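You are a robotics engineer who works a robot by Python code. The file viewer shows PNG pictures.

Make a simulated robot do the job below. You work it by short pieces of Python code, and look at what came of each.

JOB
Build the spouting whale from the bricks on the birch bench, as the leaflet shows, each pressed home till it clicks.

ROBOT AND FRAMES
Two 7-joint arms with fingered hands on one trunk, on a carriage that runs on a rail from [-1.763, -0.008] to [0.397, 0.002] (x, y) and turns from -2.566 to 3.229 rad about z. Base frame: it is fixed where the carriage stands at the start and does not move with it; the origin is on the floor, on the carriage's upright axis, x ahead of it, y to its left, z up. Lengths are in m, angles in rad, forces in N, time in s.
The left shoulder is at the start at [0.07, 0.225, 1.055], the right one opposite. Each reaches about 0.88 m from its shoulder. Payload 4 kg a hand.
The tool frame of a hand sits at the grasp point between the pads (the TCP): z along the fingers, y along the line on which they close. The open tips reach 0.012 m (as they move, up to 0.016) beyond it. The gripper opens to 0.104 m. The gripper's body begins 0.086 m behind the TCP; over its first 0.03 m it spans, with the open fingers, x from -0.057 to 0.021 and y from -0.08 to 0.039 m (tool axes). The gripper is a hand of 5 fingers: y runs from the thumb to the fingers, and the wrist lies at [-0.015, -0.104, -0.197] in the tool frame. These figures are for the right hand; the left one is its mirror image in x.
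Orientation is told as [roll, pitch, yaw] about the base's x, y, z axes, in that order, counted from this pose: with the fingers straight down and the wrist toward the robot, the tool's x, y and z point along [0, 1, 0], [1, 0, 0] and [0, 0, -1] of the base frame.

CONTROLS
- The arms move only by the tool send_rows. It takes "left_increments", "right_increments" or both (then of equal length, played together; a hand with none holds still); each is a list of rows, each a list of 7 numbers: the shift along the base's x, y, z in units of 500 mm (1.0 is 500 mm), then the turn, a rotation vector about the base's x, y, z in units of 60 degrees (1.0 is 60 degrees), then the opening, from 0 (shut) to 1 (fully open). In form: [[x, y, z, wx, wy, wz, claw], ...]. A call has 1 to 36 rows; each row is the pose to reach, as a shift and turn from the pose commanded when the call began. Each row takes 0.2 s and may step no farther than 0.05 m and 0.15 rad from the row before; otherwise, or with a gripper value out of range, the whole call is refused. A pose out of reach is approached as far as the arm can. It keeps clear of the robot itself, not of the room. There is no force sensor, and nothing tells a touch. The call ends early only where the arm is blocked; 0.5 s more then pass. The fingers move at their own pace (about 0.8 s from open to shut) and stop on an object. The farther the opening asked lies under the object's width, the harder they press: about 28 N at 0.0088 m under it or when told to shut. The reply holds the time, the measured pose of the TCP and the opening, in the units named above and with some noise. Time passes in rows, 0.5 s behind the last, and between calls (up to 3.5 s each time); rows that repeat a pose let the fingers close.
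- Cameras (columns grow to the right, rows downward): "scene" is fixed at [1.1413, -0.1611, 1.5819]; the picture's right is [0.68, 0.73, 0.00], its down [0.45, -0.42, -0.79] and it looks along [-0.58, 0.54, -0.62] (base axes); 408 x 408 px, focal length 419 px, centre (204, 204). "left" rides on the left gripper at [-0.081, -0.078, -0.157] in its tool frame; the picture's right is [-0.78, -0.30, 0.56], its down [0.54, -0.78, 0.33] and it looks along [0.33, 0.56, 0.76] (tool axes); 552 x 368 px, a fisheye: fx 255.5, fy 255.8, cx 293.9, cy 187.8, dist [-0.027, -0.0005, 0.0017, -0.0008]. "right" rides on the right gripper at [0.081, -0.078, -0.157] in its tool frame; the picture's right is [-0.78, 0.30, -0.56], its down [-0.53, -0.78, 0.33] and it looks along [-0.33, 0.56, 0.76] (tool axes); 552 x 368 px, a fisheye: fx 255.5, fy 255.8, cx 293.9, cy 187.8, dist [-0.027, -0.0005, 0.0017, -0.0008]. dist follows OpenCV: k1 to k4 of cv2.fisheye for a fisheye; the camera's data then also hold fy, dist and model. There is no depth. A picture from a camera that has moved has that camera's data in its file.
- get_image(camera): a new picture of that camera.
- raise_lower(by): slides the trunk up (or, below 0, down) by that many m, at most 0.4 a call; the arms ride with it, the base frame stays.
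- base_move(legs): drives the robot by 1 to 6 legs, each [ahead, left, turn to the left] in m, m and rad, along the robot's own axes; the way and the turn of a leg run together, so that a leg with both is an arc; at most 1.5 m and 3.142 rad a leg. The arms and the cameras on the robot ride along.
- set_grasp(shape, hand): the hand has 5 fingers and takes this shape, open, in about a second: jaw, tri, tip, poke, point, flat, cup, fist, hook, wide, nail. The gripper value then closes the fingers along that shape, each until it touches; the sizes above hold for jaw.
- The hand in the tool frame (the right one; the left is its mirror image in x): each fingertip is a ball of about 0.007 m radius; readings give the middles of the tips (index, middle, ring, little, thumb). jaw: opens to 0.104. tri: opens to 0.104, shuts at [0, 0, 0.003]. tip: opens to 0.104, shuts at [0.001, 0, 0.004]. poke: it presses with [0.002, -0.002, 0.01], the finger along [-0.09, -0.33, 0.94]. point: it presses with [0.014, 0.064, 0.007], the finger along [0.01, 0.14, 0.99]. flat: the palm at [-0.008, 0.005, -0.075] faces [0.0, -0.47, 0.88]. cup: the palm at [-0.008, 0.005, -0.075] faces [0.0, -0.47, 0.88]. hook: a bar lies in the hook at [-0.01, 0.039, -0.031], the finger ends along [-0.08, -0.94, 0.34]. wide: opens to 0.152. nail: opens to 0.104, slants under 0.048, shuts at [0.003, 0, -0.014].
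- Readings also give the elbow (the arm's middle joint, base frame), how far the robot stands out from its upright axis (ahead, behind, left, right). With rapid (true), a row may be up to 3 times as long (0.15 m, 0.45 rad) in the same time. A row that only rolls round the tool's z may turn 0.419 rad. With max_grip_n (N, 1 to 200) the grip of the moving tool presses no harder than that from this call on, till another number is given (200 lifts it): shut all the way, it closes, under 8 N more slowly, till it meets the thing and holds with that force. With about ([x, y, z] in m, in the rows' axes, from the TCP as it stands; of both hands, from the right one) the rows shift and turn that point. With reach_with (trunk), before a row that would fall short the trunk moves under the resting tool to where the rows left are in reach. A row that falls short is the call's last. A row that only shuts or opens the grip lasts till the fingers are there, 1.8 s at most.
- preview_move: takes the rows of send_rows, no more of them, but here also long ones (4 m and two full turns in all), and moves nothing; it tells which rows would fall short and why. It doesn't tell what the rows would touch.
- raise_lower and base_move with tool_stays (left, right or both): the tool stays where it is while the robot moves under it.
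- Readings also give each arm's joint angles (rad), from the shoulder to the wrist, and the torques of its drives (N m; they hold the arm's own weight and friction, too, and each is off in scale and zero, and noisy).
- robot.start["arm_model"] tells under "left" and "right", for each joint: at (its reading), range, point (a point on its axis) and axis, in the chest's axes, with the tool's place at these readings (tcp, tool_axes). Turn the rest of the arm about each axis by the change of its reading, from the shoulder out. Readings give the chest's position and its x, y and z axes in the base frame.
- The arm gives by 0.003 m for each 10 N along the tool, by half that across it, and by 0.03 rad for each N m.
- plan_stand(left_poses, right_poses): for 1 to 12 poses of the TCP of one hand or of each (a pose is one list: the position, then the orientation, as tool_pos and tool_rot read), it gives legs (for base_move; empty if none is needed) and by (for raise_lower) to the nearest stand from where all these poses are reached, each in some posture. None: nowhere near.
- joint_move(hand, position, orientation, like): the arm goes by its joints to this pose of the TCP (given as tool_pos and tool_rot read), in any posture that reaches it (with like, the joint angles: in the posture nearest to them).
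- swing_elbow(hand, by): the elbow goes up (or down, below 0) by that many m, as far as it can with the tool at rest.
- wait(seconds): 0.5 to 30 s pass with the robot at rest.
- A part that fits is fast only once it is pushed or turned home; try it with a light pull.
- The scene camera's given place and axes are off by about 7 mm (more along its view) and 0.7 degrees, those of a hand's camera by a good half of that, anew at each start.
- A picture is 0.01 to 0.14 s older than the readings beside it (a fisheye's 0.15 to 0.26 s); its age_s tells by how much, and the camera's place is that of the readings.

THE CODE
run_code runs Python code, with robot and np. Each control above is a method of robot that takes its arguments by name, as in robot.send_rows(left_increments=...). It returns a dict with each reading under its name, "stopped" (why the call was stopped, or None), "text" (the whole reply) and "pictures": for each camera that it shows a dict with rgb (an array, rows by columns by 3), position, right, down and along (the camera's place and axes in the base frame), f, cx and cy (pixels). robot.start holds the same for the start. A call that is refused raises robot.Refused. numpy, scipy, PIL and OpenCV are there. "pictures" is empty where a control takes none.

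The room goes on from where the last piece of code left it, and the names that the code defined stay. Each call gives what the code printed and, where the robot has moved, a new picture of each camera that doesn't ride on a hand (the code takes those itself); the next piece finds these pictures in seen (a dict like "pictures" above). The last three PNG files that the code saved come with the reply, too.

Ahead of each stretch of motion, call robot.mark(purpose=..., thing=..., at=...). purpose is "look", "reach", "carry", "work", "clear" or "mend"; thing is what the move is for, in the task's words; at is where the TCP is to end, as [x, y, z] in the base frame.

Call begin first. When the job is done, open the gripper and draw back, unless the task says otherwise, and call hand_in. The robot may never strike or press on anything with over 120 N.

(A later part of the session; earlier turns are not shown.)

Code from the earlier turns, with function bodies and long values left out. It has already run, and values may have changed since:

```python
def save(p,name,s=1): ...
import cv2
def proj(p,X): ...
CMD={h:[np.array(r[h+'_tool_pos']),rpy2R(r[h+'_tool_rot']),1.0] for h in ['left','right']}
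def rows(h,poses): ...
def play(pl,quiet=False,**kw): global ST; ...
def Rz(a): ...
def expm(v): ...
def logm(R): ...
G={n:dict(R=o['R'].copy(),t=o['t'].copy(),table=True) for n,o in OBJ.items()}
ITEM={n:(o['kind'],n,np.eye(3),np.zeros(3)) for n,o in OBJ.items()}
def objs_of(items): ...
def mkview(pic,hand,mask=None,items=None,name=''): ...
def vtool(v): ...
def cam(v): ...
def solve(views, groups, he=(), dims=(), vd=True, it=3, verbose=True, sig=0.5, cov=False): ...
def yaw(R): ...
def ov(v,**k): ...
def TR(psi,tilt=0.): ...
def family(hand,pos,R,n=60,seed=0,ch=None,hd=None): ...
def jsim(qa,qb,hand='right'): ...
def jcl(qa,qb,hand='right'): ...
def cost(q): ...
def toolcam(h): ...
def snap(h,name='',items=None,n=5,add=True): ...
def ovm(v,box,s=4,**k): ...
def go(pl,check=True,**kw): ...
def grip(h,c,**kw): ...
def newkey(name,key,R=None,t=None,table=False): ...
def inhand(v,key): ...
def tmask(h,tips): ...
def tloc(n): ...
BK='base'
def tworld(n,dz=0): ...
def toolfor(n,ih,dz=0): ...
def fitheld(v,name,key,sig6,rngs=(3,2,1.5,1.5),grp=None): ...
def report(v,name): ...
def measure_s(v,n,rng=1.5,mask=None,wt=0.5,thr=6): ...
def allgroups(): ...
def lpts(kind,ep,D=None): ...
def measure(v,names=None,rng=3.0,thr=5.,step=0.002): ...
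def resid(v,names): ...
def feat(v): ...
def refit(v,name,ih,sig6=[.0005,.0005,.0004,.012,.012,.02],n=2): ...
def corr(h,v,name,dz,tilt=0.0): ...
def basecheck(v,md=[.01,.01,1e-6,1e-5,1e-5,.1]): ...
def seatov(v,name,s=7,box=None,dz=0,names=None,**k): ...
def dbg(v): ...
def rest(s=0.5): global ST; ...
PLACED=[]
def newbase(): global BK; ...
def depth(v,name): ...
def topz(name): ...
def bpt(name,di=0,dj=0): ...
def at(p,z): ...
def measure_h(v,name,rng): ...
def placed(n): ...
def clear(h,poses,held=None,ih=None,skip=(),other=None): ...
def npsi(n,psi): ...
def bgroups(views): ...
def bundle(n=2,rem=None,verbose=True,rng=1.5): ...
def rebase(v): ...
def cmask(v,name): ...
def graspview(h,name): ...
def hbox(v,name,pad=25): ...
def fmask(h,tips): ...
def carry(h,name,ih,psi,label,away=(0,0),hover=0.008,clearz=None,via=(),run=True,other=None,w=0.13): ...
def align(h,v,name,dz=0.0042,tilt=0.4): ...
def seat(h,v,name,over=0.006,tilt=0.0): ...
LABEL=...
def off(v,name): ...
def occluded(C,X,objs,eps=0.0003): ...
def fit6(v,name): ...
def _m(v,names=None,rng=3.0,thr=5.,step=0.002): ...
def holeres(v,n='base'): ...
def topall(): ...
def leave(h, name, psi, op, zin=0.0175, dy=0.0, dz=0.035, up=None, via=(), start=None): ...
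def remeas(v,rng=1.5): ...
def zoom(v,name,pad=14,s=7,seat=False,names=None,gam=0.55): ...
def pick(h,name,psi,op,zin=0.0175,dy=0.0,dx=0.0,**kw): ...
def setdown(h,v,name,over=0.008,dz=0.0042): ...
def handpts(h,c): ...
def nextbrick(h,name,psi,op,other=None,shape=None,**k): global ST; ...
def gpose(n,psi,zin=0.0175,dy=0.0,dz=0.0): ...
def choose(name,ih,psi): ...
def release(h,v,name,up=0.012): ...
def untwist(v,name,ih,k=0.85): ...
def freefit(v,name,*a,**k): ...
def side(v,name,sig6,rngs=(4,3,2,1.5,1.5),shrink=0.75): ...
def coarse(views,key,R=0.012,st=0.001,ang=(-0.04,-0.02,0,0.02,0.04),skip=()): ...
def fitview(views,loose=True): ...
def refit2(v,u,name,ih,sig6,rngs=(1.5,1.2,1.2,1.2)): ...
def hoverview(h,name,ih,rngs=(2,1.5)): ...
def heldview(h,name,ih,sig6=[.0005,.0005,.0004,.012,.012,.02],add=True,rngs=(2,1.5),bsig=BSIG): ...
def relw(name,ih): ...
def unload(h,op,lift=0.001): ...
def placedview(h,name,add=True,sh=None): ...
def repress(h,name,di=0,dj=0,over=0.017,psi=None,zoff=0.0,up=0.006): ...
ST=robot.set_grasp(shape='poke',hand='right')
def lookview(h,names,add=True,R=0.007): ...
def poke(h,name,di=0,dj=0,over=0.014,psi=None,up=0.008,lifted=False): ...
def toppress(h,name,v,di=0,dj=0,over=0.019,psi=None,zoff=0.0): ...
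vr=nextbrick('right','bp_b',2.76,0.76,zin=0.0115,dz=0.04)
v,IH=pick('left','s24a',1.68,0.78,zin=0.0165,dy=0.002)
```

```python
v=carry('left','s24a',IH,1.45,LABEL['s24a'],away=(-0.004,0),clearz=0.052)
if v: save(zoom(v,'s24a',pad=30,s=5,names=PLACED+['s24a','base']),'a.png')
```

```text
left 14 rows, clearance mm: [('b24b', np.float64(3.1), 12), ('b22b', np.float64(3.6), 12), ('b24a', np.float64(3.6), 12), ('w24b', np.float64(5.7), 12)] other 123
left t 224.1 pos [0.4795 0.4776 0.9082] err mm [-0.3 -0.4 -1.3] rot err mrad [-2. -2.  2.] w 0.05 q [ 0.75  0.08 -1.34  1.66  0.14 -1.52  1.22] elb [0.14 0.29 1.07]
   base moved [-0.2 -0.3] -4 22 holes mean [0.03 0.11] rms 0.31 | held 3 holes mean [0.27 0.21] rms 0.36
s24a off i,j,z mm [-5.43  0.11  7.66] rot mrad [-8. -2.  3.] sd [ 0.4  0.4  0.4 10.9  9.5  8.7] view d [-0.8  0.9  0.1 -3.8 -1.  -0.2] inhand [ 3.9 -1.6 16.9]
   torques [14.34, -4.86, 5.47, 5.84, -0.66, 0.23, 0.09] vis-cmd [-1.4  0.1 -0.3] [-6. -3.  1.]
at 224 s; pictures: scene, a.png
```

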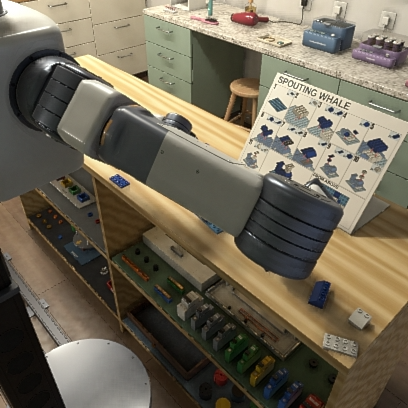

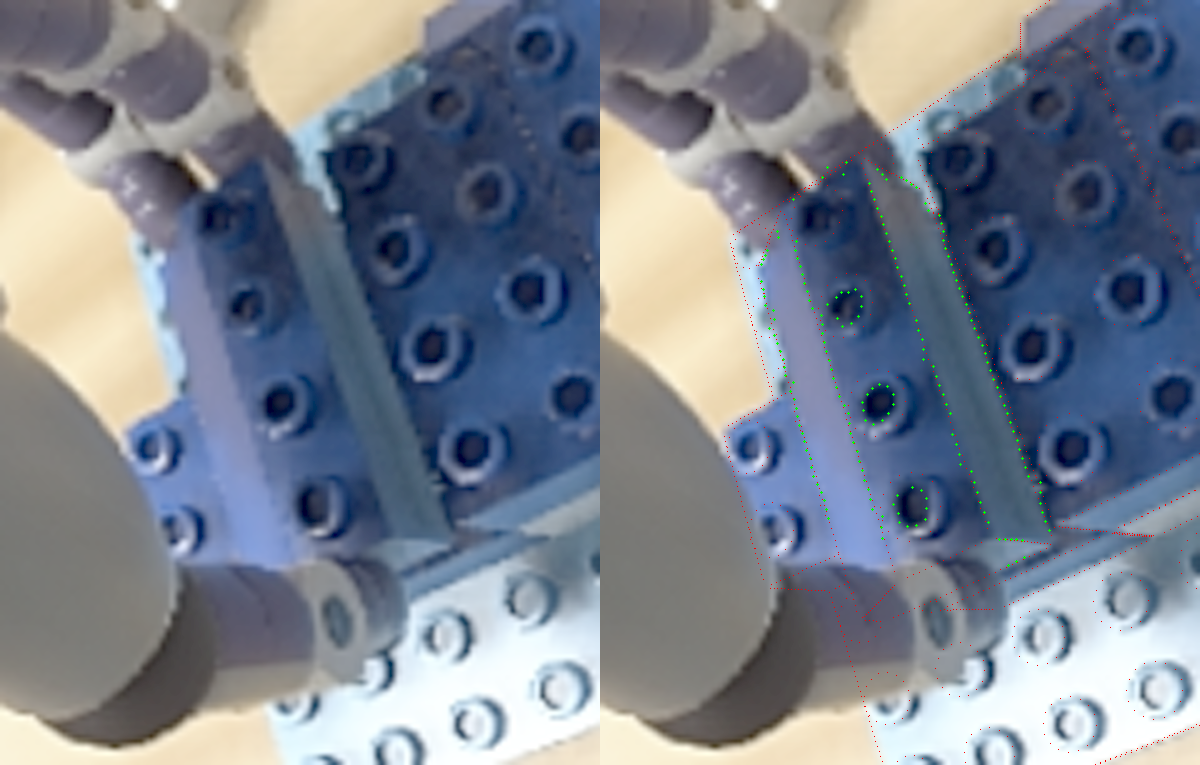

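```python
v,ok=setdown('left',v,'s24a',over=0.007)
print(ok)
save(zoom(v,'s24a',pad=30,s=5,names=PLACED+['s24a','base']),'a.png')
```

```text
base moved [-0.   0.3] 2 21 holes mean [-0.02  0.14] rms 0.40 | held 3 holes mean [0.11 0.36] rms 0.52
s24a off i,j,z mm [-0.13  0.03  5.01] rot mrad [-10.  -5.  -7.] sd [ 0.4  0.4  0.4 11.9  9.2 11.1] view d [-0.1  1.1  0.4 -4.9 -2.3  1.1] inhand [ 4.  -1.3 16.8]
   torques [14.04, -5.28, 5.38, 5.88, -0.65, 0.23, 0.09] vis-cmd [-0.1  0.1  0.8] [-4. -1.  5.]
left t 227.0 pos [0.4863 0.4754 0.9031] err mm [ 2.5 -1.8  8.6] rot err mrad [18. -1. -7.] w 0.05 q [ 0.74  0.06 -1.35  1.63  0.11 -1.51  1.24] elb [0.15 0.29 1.07]
   base moved [ 0.6 -0.3] -2 20 holes mean [0.07 0.14] rms 0.38 | held 4 holes mean [0.06 0.38] rms 0.51
s24a off i,j,z mm [-0.06  0.49  2.43] rot mrad [14.  7. -1.] sd [ 0.6  0.6  0.9 16.9 11.2 13. ] view d [-0.5  1.7 -0.3 -4.3 -2.   1.7] inhand [ 4.8 -1.4 16.1]
   torques [6.56, -2.39, 0.65, 1.4, 0.99, 0.01, 0.02] vis-cmd [1.3 0.  8.7] [14. -2. -4.]
   depth: centre 2.68 corners {(-16, 32): 3.0, (16, 32): 2.7, (-16, -32): 2.7, (16, -32): 2.4} sd [0.3 8.4 7.7]
True
at 227 s; pictures: scene, a.png
```

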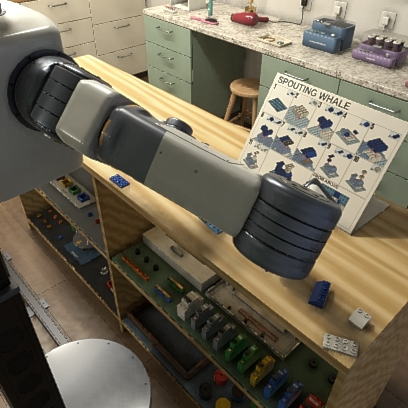

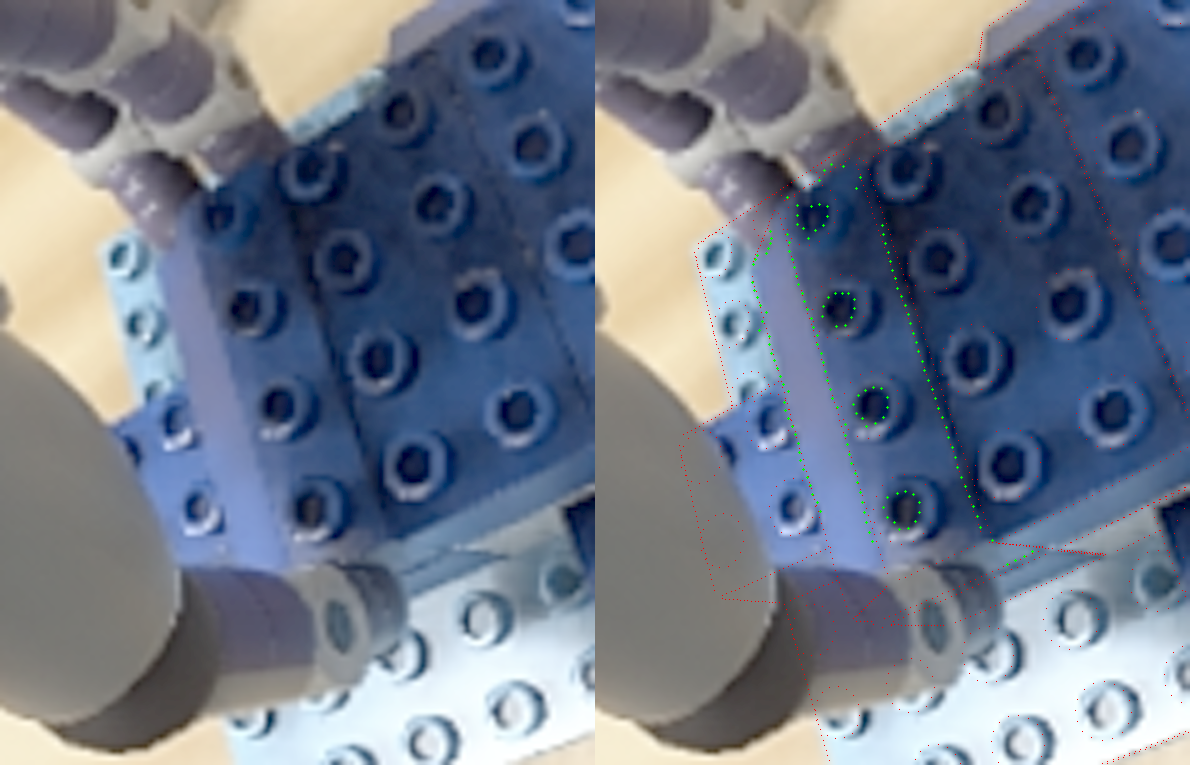

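```python
psiB=yaw(G[BK]['R']); print(psiB, robot.preview_move(left_increments=rows('left',[(at(bpt('s24a',0.002),topz('s24a')+0.025),TR(psiB),0.5),(at(bpt('s24a',0.002),topz('s24a')-0.009),TR(psiB),0.0)]))['text'])
v=toppress('left','s24a',v,di=0.002,over=0.020,psi=psiB)
save(zoom(v,'s24a',pad=30,s=5,names=PLACED+['s24a','base']),'a.png')
```

```text
-0.12118741707633898 every row is in reach
left fingertips at the last pose, as now bent (base frame): [[0.518, 0.462, 0.895], [0.52, 0.479, 0.896], [0.483, 0.5, 0.965], [0.483, 0.512, 0.97], [0.448, 0.48, 0.895]]
left t 233.6 pos [0.4902 0.4708 0.9176] err mm [ 8.  -5.  18.3] rot err mrad [  3. -24.  -4.] w 0.0001 q [ 1.04  0.2  -1.44  1.38  1.48 -0.94 -0.72] elb [0.1  0.35 1.14]
   tips [[-7.0, -4.0, -0.0], [10.0, -7.0, -2.0], [-1.0, 9.0, -2.0]] force ~61 N
   base moved [ 0.9 -0.5] 8 19 holes mean [0.16 0.1 ] rms 0.49
s24a off i,j,z mm [-0.15 -0.17 -0.11] rot mrad [-3. 26. -3.] sd [ 0.7  1.   1.8 22.2 25.1 13.1] view d [-0.1  0.  -0.1 -0.7  0.8  0.7] inhand [  2.9 -10.1  32.3]
   depth: centre -0.67 corners {(-16, 32): -0.3, (16, 32): -1.2, (-16, -32): -0.1, (16, -32): -1.0} sd [ 0.5  9.2 13.9]
   torques [7.96, 5.31, -3.05, -4.58, -2.87, -0.9, -0.63] vis-cmd [ 7.6 -4.9 17.8] [  2. -23.  -4.]
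at 234 s; pictures: scene, a.png
```

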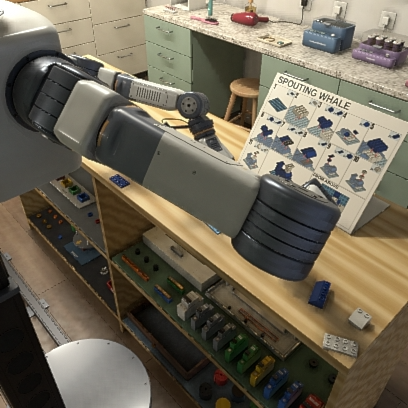

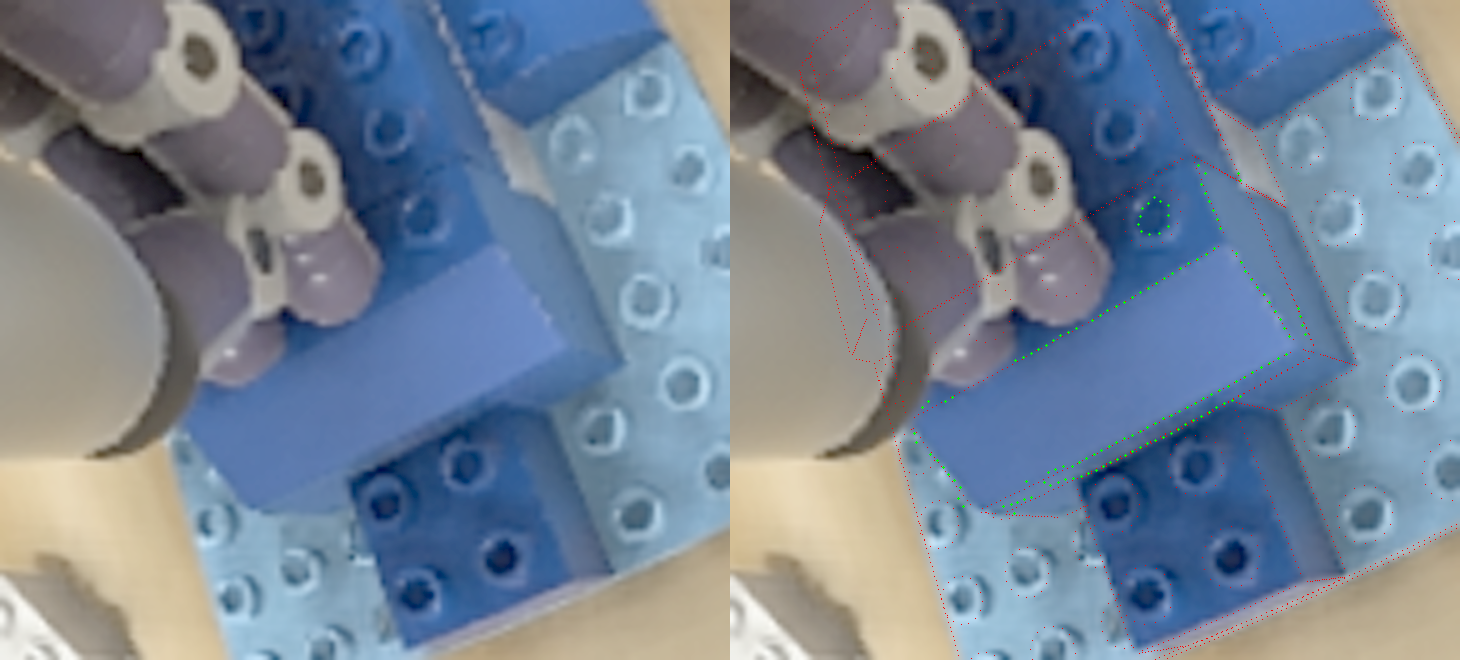

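```python
c=cam(v); u0=proj(c,bpt('s24a',0,-0.032)); b=[int(u0[0]-35),int(u0[1]-35),int(u0[0]+25),int(u0[1]+45)]
a=cv2.resize(v['pic']['rgb'][b[1]:b[3],b[0]:b[2]],None,fx=11,fy=11,interpolation=cv2.INTER_CUBIC); a=(255*(a/255.)**0.6).astype(np.uint8)
save(np.hstack([a,seatov(v,'s24a',box=b,s=11,gam=0.6,names=PLACED+['s24a'])]),'a.png')
print(freefit(v,'s24a',[.0002,.0002,.003,.05,.05,.003]))
```

```text
s24a off [-0.08  0.08 -0.7 ] rot [ 0. 34. -1.] sd [ 0.2  0.2  0.6 11.4 16.7  2.8]
(array([-0.0001,  0.0001, -0.0007]), array([ 0.    ,  0.0338, -0.0007]))
at 234 s; pictures: a.png
```

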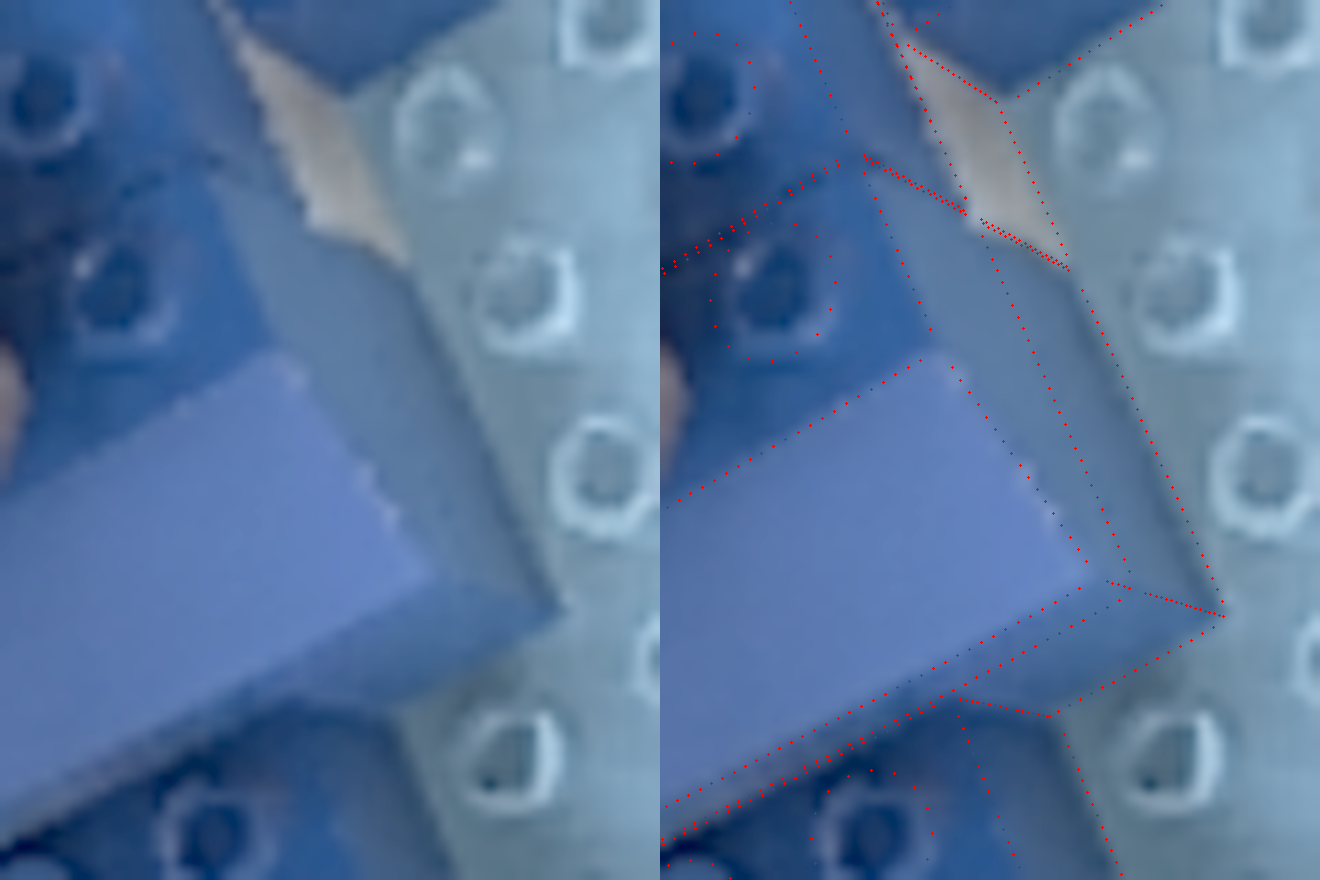

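```python
placed('s24a')
vl=nextbrick('left','b22a',0.0,0.46)
if vl: 
    save(vl['pic']['rgb'],'a.png'); save(zoom(vl,'base',pad=10,s=5,names=PLACED+['base']),'b.png')
vr2=lookview('right',['bp_b'],add=False); save(zoom(vr2,'base',pad=10,s=4,names=PLACED+['base']),'c.png')
```

```text
left 14 rows, clearance mm: [('s24a', np.float64(5.2), 0), ('b24b', np.float64(8.3), 0), ('b22a', np.float64(21.2), 12), ('b24a', np.float64(24.4), 0)] other 152
left t 238.2 pos [0.0686 0.4935 0.9105] err mm [ 1.6 -0.5 -1.1] rot err mrad [ 1. -7. -8.] w 0.0457 q [ 0.9   1.   -1.2   1.41  1.93 -1.17 -1.48] elb [-0.12  0.21  1.2 ]
view d [ 1.2  0.5 -0.2 -0.3  0.8 -0.4] base moved [-0.1  0.5] -1 no holes {'b22a': ([0.0, -0.0], 4)}
view d [-0.4  0.2 -0.9  0.   0.7 -0.6] base moved [-0.1  1. ] -2 no holes {'bp_b': ([-0.1, 0.4], 1)}
at 238 s; pictures: scene, a.png, b.png, c.png
```

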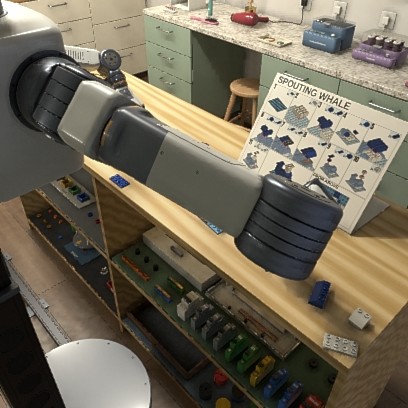

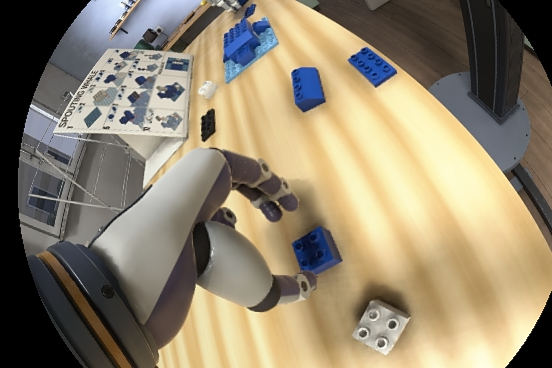

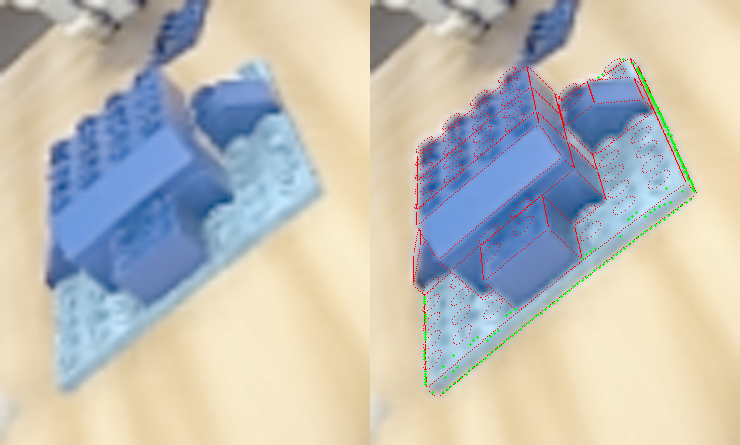

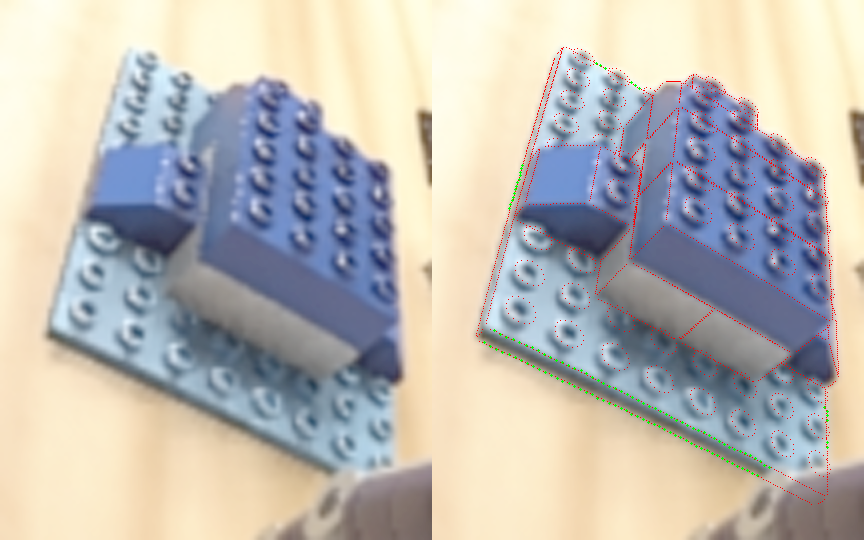

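```python
v,IH=pick('left','b22a',0.0,0.46,zin=0.0175,dx=0.001)
if v:
    save(zoom(v,'b22a'),'a.png')
    print(np.round(logm(TR(0).T@vtool(v)[1]),3))
    v=carry('left','b22a',IH,1.45,LABEL['b22a'],away=(-0.004,0),clearz=0.052)
    if v: save(zoom(v,'b22a',pad=30,s=6,names=PLACED+['b22a','base']),'b.png')
```

```text
left 5 rows, clearance mm: [('table', np.float64(5.5), 3), ('b22a', np.float64(6.7), 2), ('w22a', np.float64(34.0), 3), ('s24b', np.float64(119.2), 4)] other 548
left t 241.0 pos [0.0681 0.4955 0.8777] err mm [1.1 0.5 1.1] rot err mrad [ 3. -7.  7.] w 0.0209 q [ 0.87  0.96 -1.23  1.32  1.95 -1.12 -1.53] elb [-0.11  0.22  1.18]
b22a moved [-0.2  0.4  0. ] [  4.  -0. -17.] inhand [-1.3 -2.  18. ] view d [ 0.   0.1 -0.6 -0.5  1.8 -1.2] tips [[-9.0, 19.0, 4.0], [9.0, 19.0, 4.0], [-1.0, -22.0, 3.0]]
[-0.005  0.002 -0.   ]
left 17 rows, clearance mm: [('b22b', np.float64(3.6), 16), ('s24a', np.float64(4.4), 15), ('b24a', np.float64(5.7), 16), ('table', np.float64(9.3), 0)] other 155
left t 245.4 pos [0.4426 0.482  0.9119] err mm [-1.   0.2  1.2] rot err mrad [-2. -0.  1.] w 0.0212 q [ 0.74  0.18 -1.32  1.74  0.16 -1.52  1.22] elb [0.11 0.29 1.07]
   base moved [ 0.6 -0.3] -6 23 holes mean [-0.12  0.16] rms 0.33 | held 3 holes mean [0.44 0.04] rms 0.47
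b22a off i,j,z mm [-5.81 -0.35  9.34] rot mrad [-4.  4.  7.] sd [ 0.4  0.4  0.4 13.  12.6 17.7] view d [-1.   1.   0.5 -3.5 -1.4  0.5] inhand [-1.5 -2.1 18.1]
   torques [14.42, -3.35, 5.61, 5.77, -0.65, 0.24, 0.1] vis-cmd [-1.4  0.3  1.4] [-5. -1.  1.]
at 245 s; pictures: scene, a.png, b.png
```

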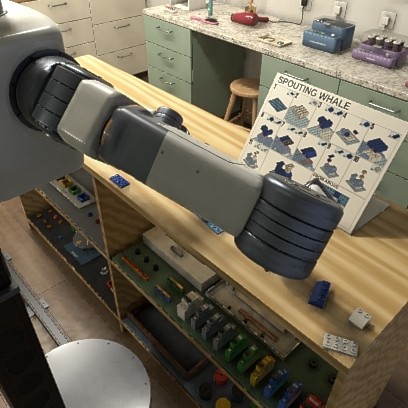

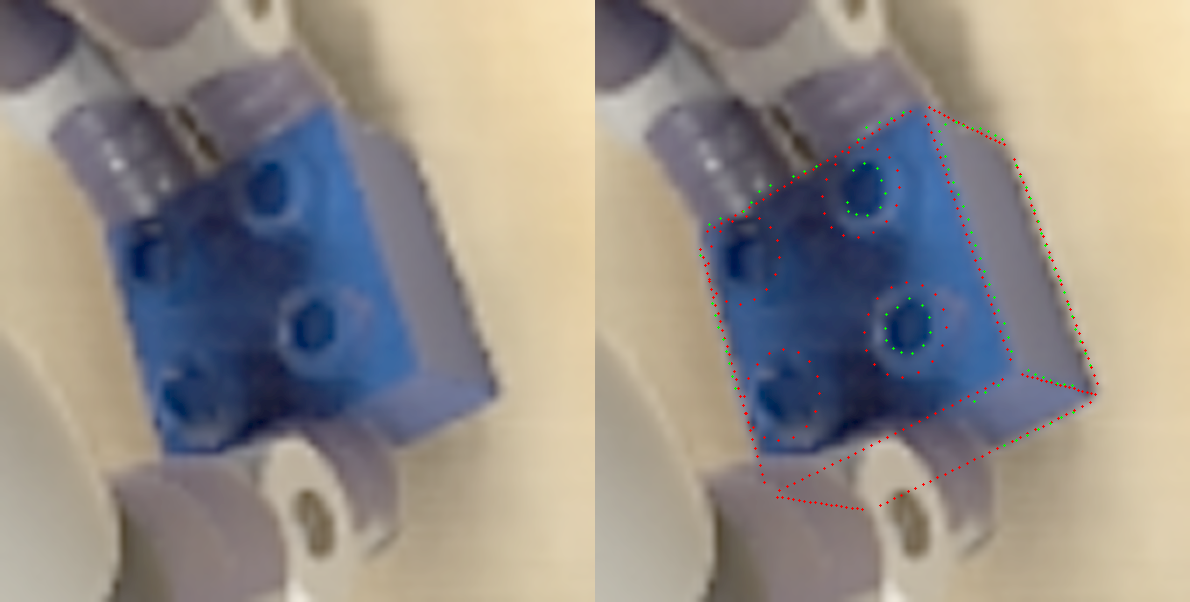

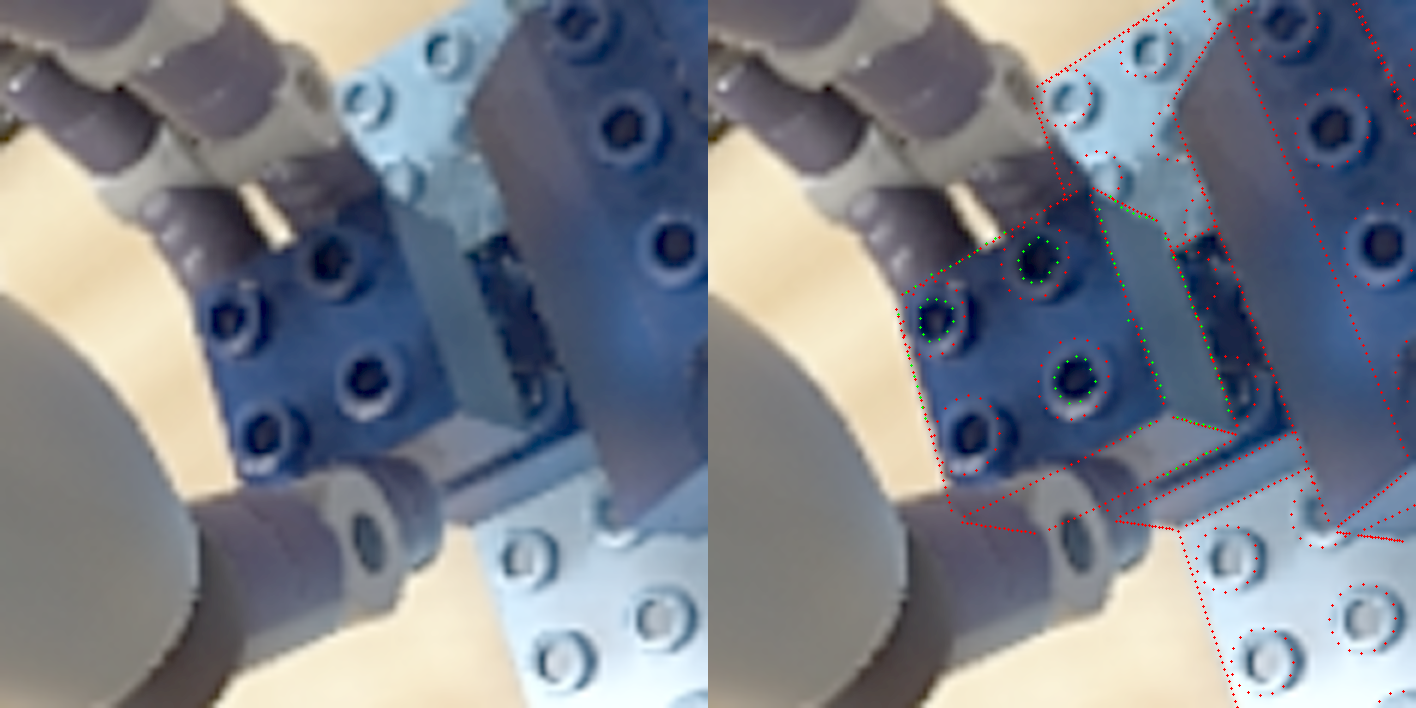

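```python
v,ok=setdown('left',v,'b22a',over=0.0105)
print(ok)
save(zoom(v,'b22a',pad=30,s=6,names=PLACED+['b22a','base']),'a.png')
```

```text
base moved [0.2 0. ] 1 19 holes mean [-0.07  0.19] rms 0.33 | held 3 holes mean [0.47 0.15] rms 0.53
b22a off i,j,z mm [0.15 0.01 4.07] rot mrad [-2.  6. -2.] sd [ 0.4  0.4  0.4 13.  12.9 16.6] view d [-0.4  0.7  0.  -4.7 -1.7  0.4] inhand [-1.5 -2.  18.1]
   torques [14.06, -4.57, 5.41, 5.8, -0.65, 0.25, 0.11] vis-cmd [ 0.4 -0.2 -0.1] [-2.  2. -2.]
left t 248.6 pos [0.4496 0.4808 0.901 ] err mm [ 1.3 -0.8  8.7] rot err mrad [ 10. -13.   1.] w 0.0218 q [ 0.74  0.17 -1.34  1.71  0.15 -1.47  1.24] elb [0.12 0.29 1.07]
   base moved [0.4 0. ] 1 22 holes mean [-0.03  0.17] rms 0.30 | held 3 holes mean [0.26 0.08] rms 0.33
b22a off i,j,z mm [-0.01  0.28 -0.07] rot mrad [12. -7. -2.] sd [ 0.6  0.7  1.  21.3 20.3 15.8] view d [ 0.   1.2  0.5 -3.1 -1.9 -0.3] inhand [-0.8 -2.2 16.7]
   torques [6.36, -0.89, 0.45, 0.9, 0.93, -0.26, -0.08] vis-cmd [0.9 0.3 9.1] [  7. -14.  -1.]
   depth: centre 0.24 corners {(16, -16): 0.1, (-16, -16): 0.2, (16, 16): 0.3, (-16, 16): 0.3} sd [ 0.4 13.9 13.9]
True
at 249 s; pictures: scene, a.png
```

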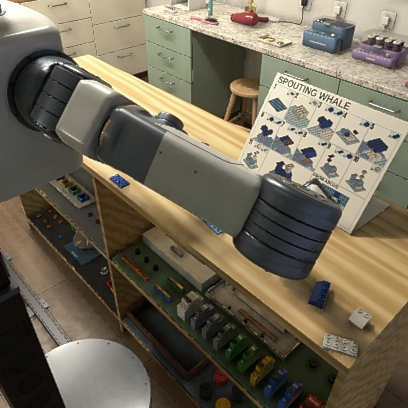

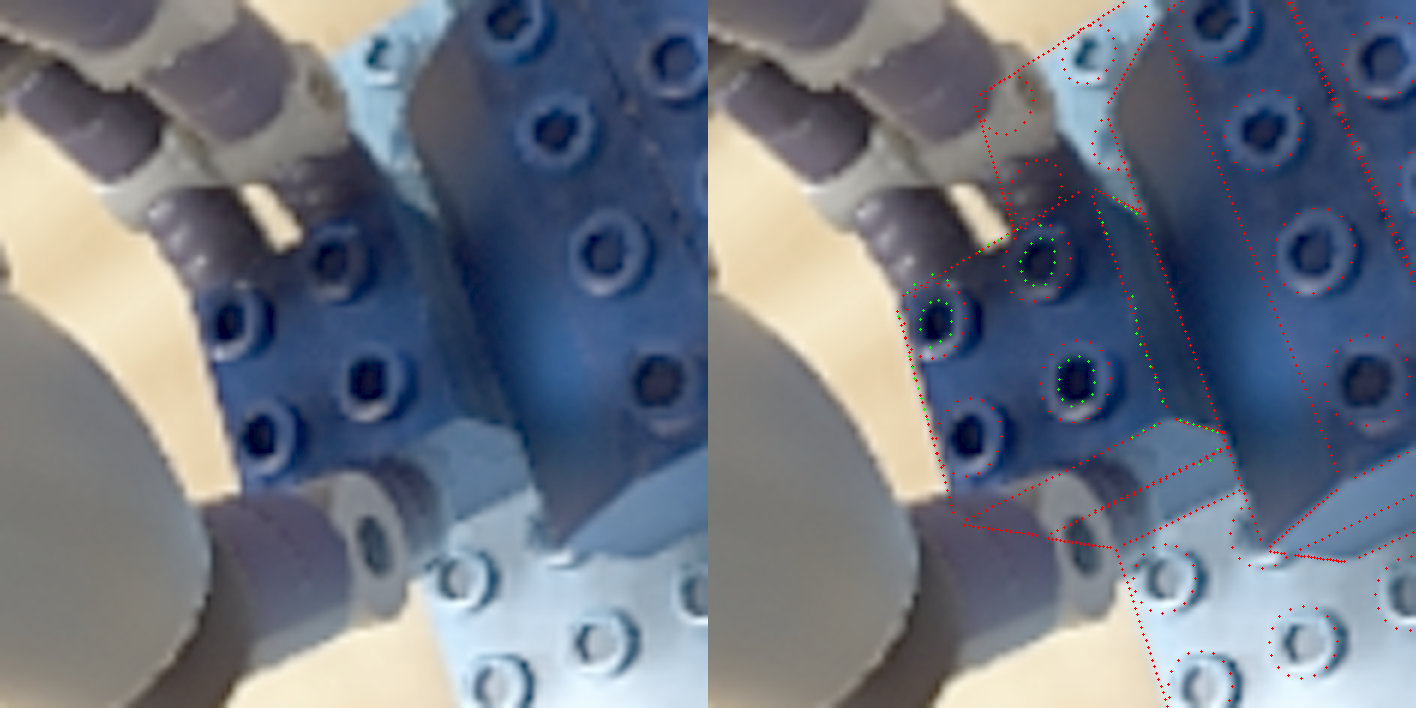

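```python
st=release('left',v,'b22a')
robot.mark(purpose="clear",thing=LABEL['b22a'],at=list(st[-1][0]))
vl=nextbrick('left','kp',-0.07,0.76,start=st,zin=0.0115,dz=0.04)
if vl: 
    save(vl['pic']['rgb'],'a.png'); save(zoom(vl,'base',pad=10,s=4,names=PLACED+['base']),'b.png')
vr2=lookview('right',['bp_b'],add=False); save(zoom(vr2,'base',pad=10,s=4,names=PLACED+['base']),'c.png')
print(ST['right_fingertips'])
```

```text
left 16 rows, clearance mm: [('b22a', np.float64(2.6), 0), ('s24a', np.float64(3.5), 0), ('b22b', np.float64(18.7), 0), ('b24a', np.float64(18.7), 0)] other 154
left t 254.2 pos [0.3701 0.6019 0.9089] err mm [ 1.5 -1.7 -1.7] rot err mrad [-0. -3. -3.] w 0.0808 q [ 1.07  0.22 -1.26  0.92  1.67 -1.13 -1.2 ] elb [0.1  0.36 1.16]
view d [ 0.  -0.1 -0.4 -0.7  0.2  0.7] base moved [-0.1 -0.1] 0 15 holes mean [ 0.05 -0.02] rms 0.32 {'kp': ([-0.0, -0.2], 3)}
view d [-0.3  0.7 -0.9  0.1  0.3 -0.9] base moved [-0.3  0.4] -3 no holes {'bp_b': ([0.0, -0.1], 0)}
[[0.0086, 0.046, 0.0038], [-0.0081, 0.0454, 0.0041], [-0.0242, -0.0071, -0.0557], [-0.0358, -0.0083, -0.0626], [-0.0012, -0.0483, 0.0036]]
at 254 s; pictures: scene, a.png, b.png, c.png
```

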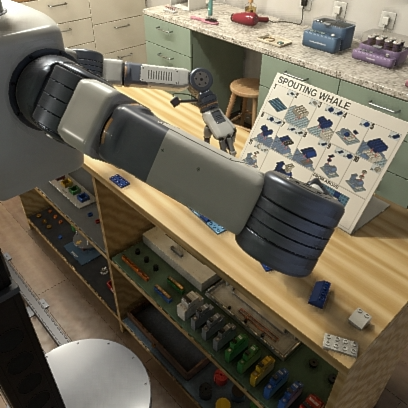

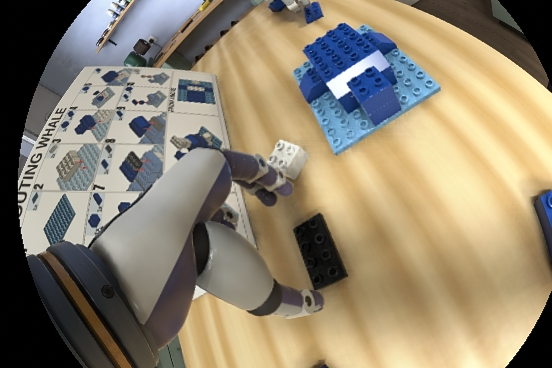

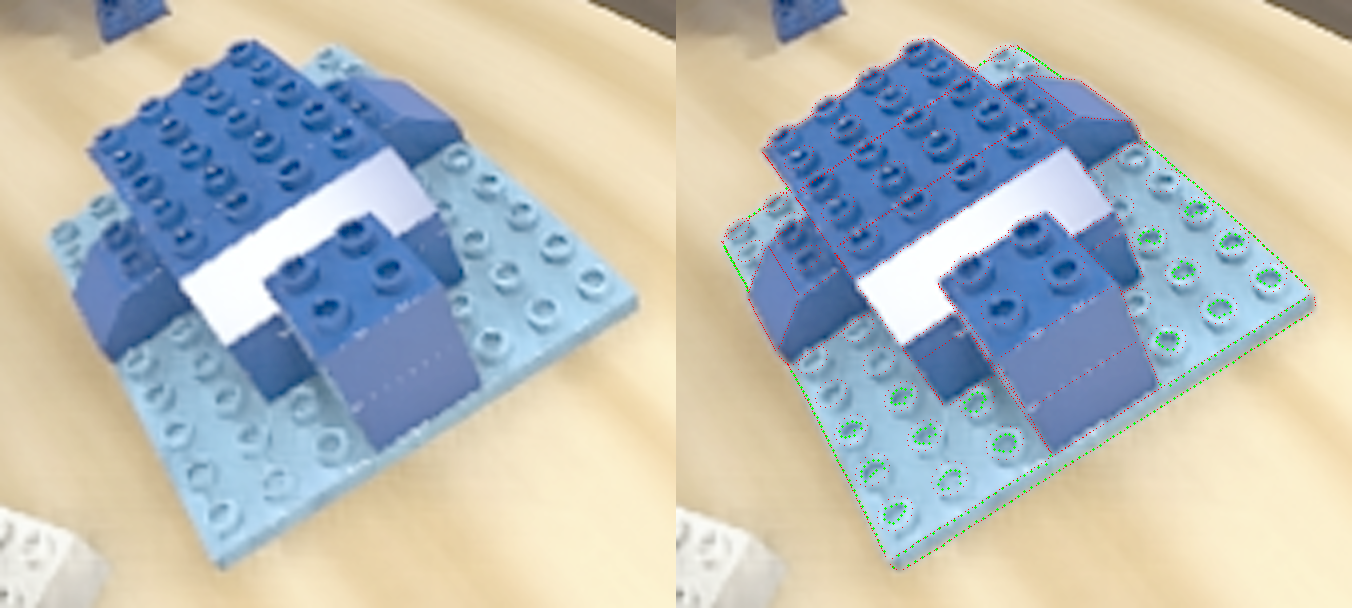

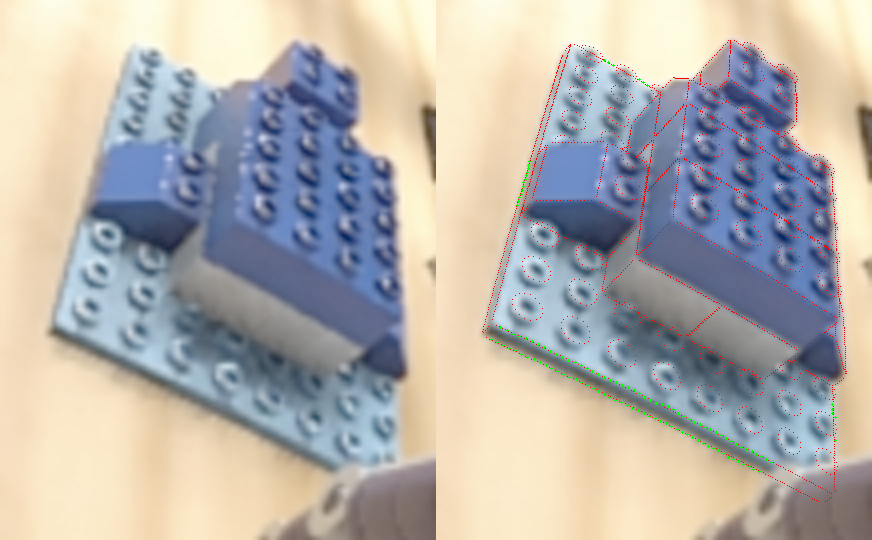

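```python
robot.mark(purpose="reach",thing=LABEL['bp_b'],at=list(gpose('bp_b',npsi('bp_b',2.76),0.010)[0]))
v,IH=pick('right','bp_b',2.76,0.76,zin=0.0098)
if v: save(zoom(v,'bp_b'),'a.png'); dbg(v)
```

```text
right 5 rows, clearance mm: [('table', np.float64(-2.2), 4), ('bp_b', np.float64(6.9), 2), ('base', np.float64(79.9), 3), ('s24c', np.float64(81.3), 3)] other 281
right t 256.4 pos [0.7264 0.4204 0.8715] err mm [-0.3 -1.1  2.6] rot err mrad [ 3.  4. -1.] w 0.0619 q [ 0.8   1.36 -1.47  1.74  2.06 -0.58 -1.28] elb [0.94 0.16 1.26]
bp_b moved [ 0.4 -0.4  0. ] [ 3. -1.  3.] inhand [-0.6 -1.1 12. ] view d [-0.1  0.2 -0.8 -0.4 -0.3 -0.6] tips [[9.0, 35.0, 4.0], [-9.0, 40.0, 4.0], [-0.0, -39.0, 4.0]]
   torques [6.06, 11.14, 3.85, 0.39, -0.04, -0.2, -0.02] vis-cmd [0. 0. 0.] [0. 0. 0.]
at 256 s; pictures: scene, a.png
```

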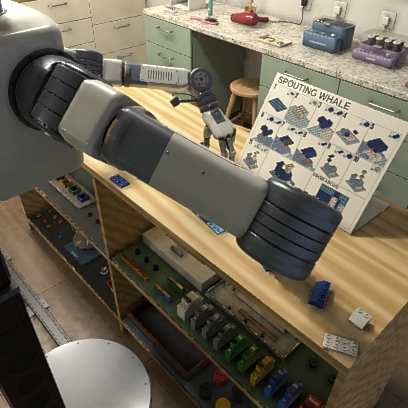

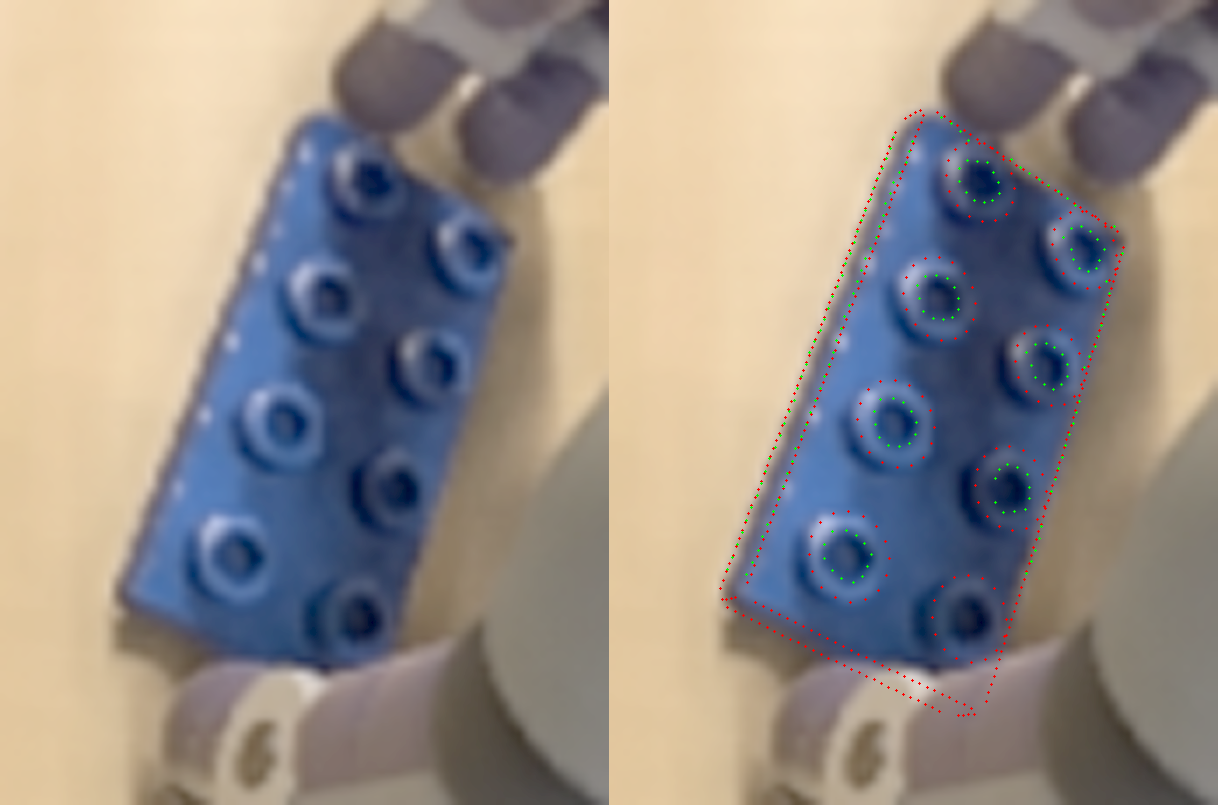

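```python
r=robot.get_image(camera='right'); print(r['text'][:1500])
print(r.get('right_fingertips'), r.get('right_gripper_width'))
a=r['pictures']['right']['rgb']; save(cv2.resize(a[130:300,210:360],None,fx=6,fy=6,interpolation=cv2.INTER_CUBIC),'a.png')
```

```text
taken
None None
at 256 s; pictures: a.png
```

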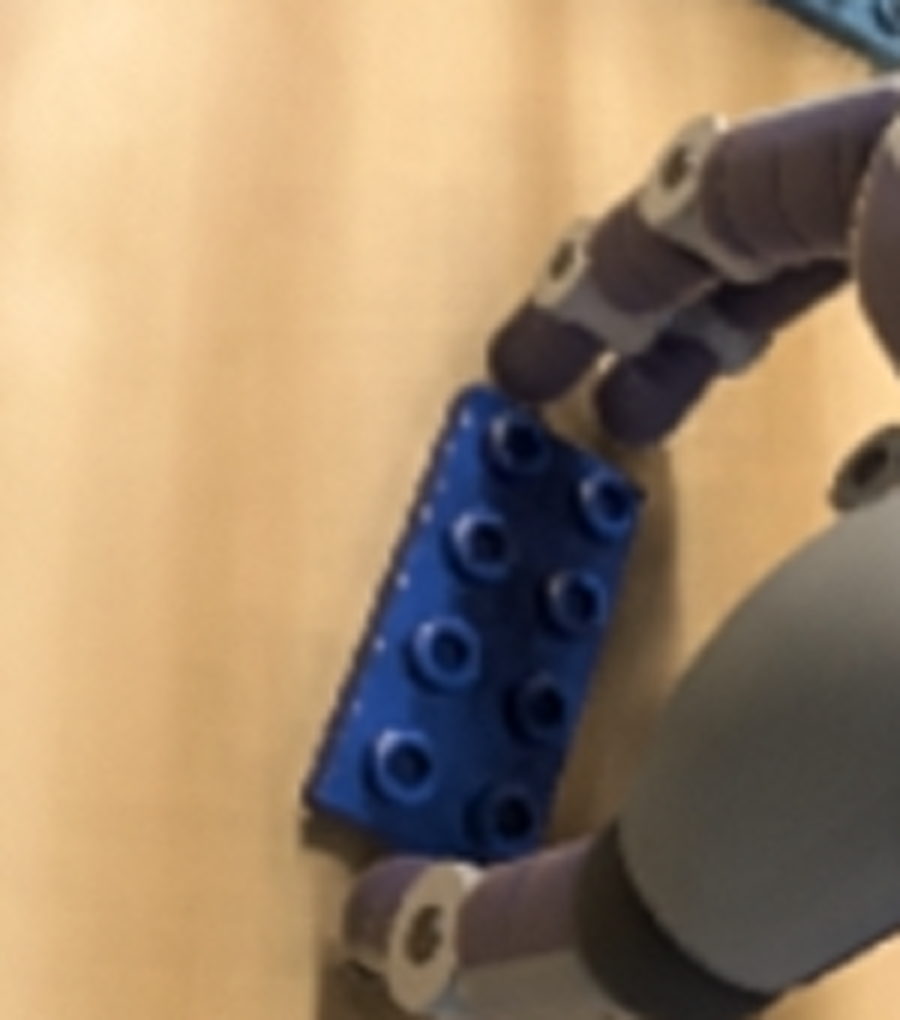

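```python
CMD['right'][0]=CMD['right'][0]-np.array([0,0,0.0016])
c=CMD['right']; play({'right':[(c[0]+[0,0,0.0012],c[1],0.0)]*2})
print(ST['right_fingertips'],ST['right_joint torques'])
v,IH=graspview('right','bp_b'); save(zoom(v,'bp_b'),'a.png'); dbg(v)
```

```text
right t 257.3 pos [0.7262 0.4203 0.8719] err mm [-0.6 -0.3  1.2] rot err mrad [ 0. -1. -0.] w 0.0568 q [ 0.8   1.36 -1.47  1.74  2.06 -0.58 -1.27] elb [0.94 0.16 1.26]
[[0.0086, 0.0346, 0.0037], [-0.0085, 0.0352, 0.0041], [-0.0252, -0.0073, -0.0564], [-0.0362, -0.0091, -0.0621], [0.0, -0.036, 0.0025]] [6.11, 10.07, 3.16, 0.74, -0.1, -0.2, -0.03]
bp_b moved [-0.3  0.5  0. ] [ 2. -1.  9.] inhand [-1.4 -1.3 12.7] view d [-0.6  0.1 -0.2  0.7  1.   0. ] tips [[9.0, 35.0, 4.0], [-8.0, 35.0, 4.0], [0.0, -36.0, 2.0]]
   torques [6.11, 10.07, 3.16, 0.74, -0.1, -0.2, -0.03] vis-cmd [-0.8 -0.1  1.1] [-0.  1.  0.]
at 257 s; pictures: scene, a.png
```

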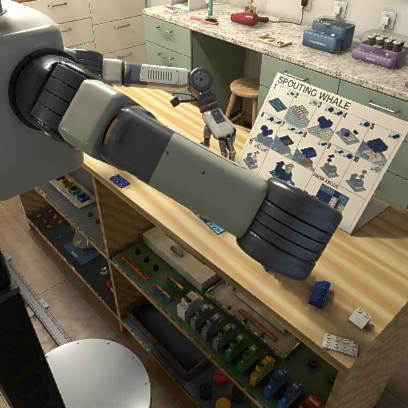

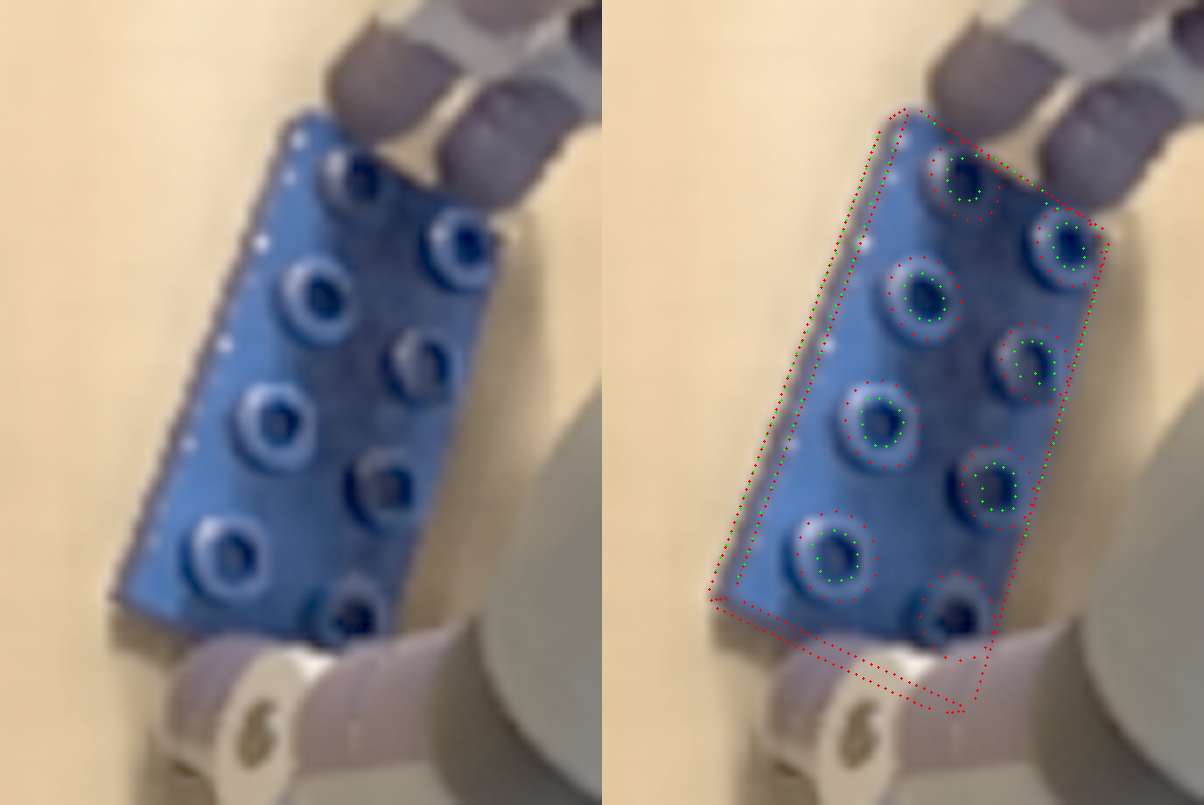

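```python
robot.mark(purpose="carry",thing=LABEL['bp_b'],at=list(tworld('bp_b')[1]+[0,0,0.0127]))
c=CMD['right']; play({'right':[(c[0]+[0,0,d],c[1],0.0) for d in (0.005,0.012)]})
print(ST['right_fingertips'],ST['right_joint torques'])
v=heldview('right','bp_b',IH,sig6=[.001,.001,.002,.04,.04,.04]); IH2=inhand(v,v['key']); print(np.round(IH2[0]*1000,1),np.round(logm(IH2[1]@IH[1].T)*1000)); save(zoom(v,'bp_b'),'a.png'); dbg(v)
```

```text
right t 258.3 pos [0.7265 0.4188 0.8819] err mm [-0.3 -1.8 -0.8] rot err mrad [-4. -3.  1.] w 0.0224 q [ 0.82  1.38 -1.46  1.76  2.04 -0.6  -1.24] elb [0.94 0.16 1.26]
[[0.0073, 0.0109, 0.0016], [-0.0095, 0.0087, -0.0021], [-0.0252, -0.0061, -0.0634], [-0.0374, -0.0074, -0.0685], [0.0017, 0.0037, -0.0063]] [8.32, 10.29, 5.35, 0.98, 0.36, 0.11, 0.1]
   base moved [-0.1 -0.2] -2 no holes | held no holes
[-1.6 -1.4 12.7] [ 2. -6. -1.]
   torques [8.32, 10.29, 5.35, 0.98, 0.36, 0.11, 0.1] vis-cmd [-0.1 -0.9 -0.8] [-4. -2. -1.]
at 259 s; pictures: scene, a.png
```

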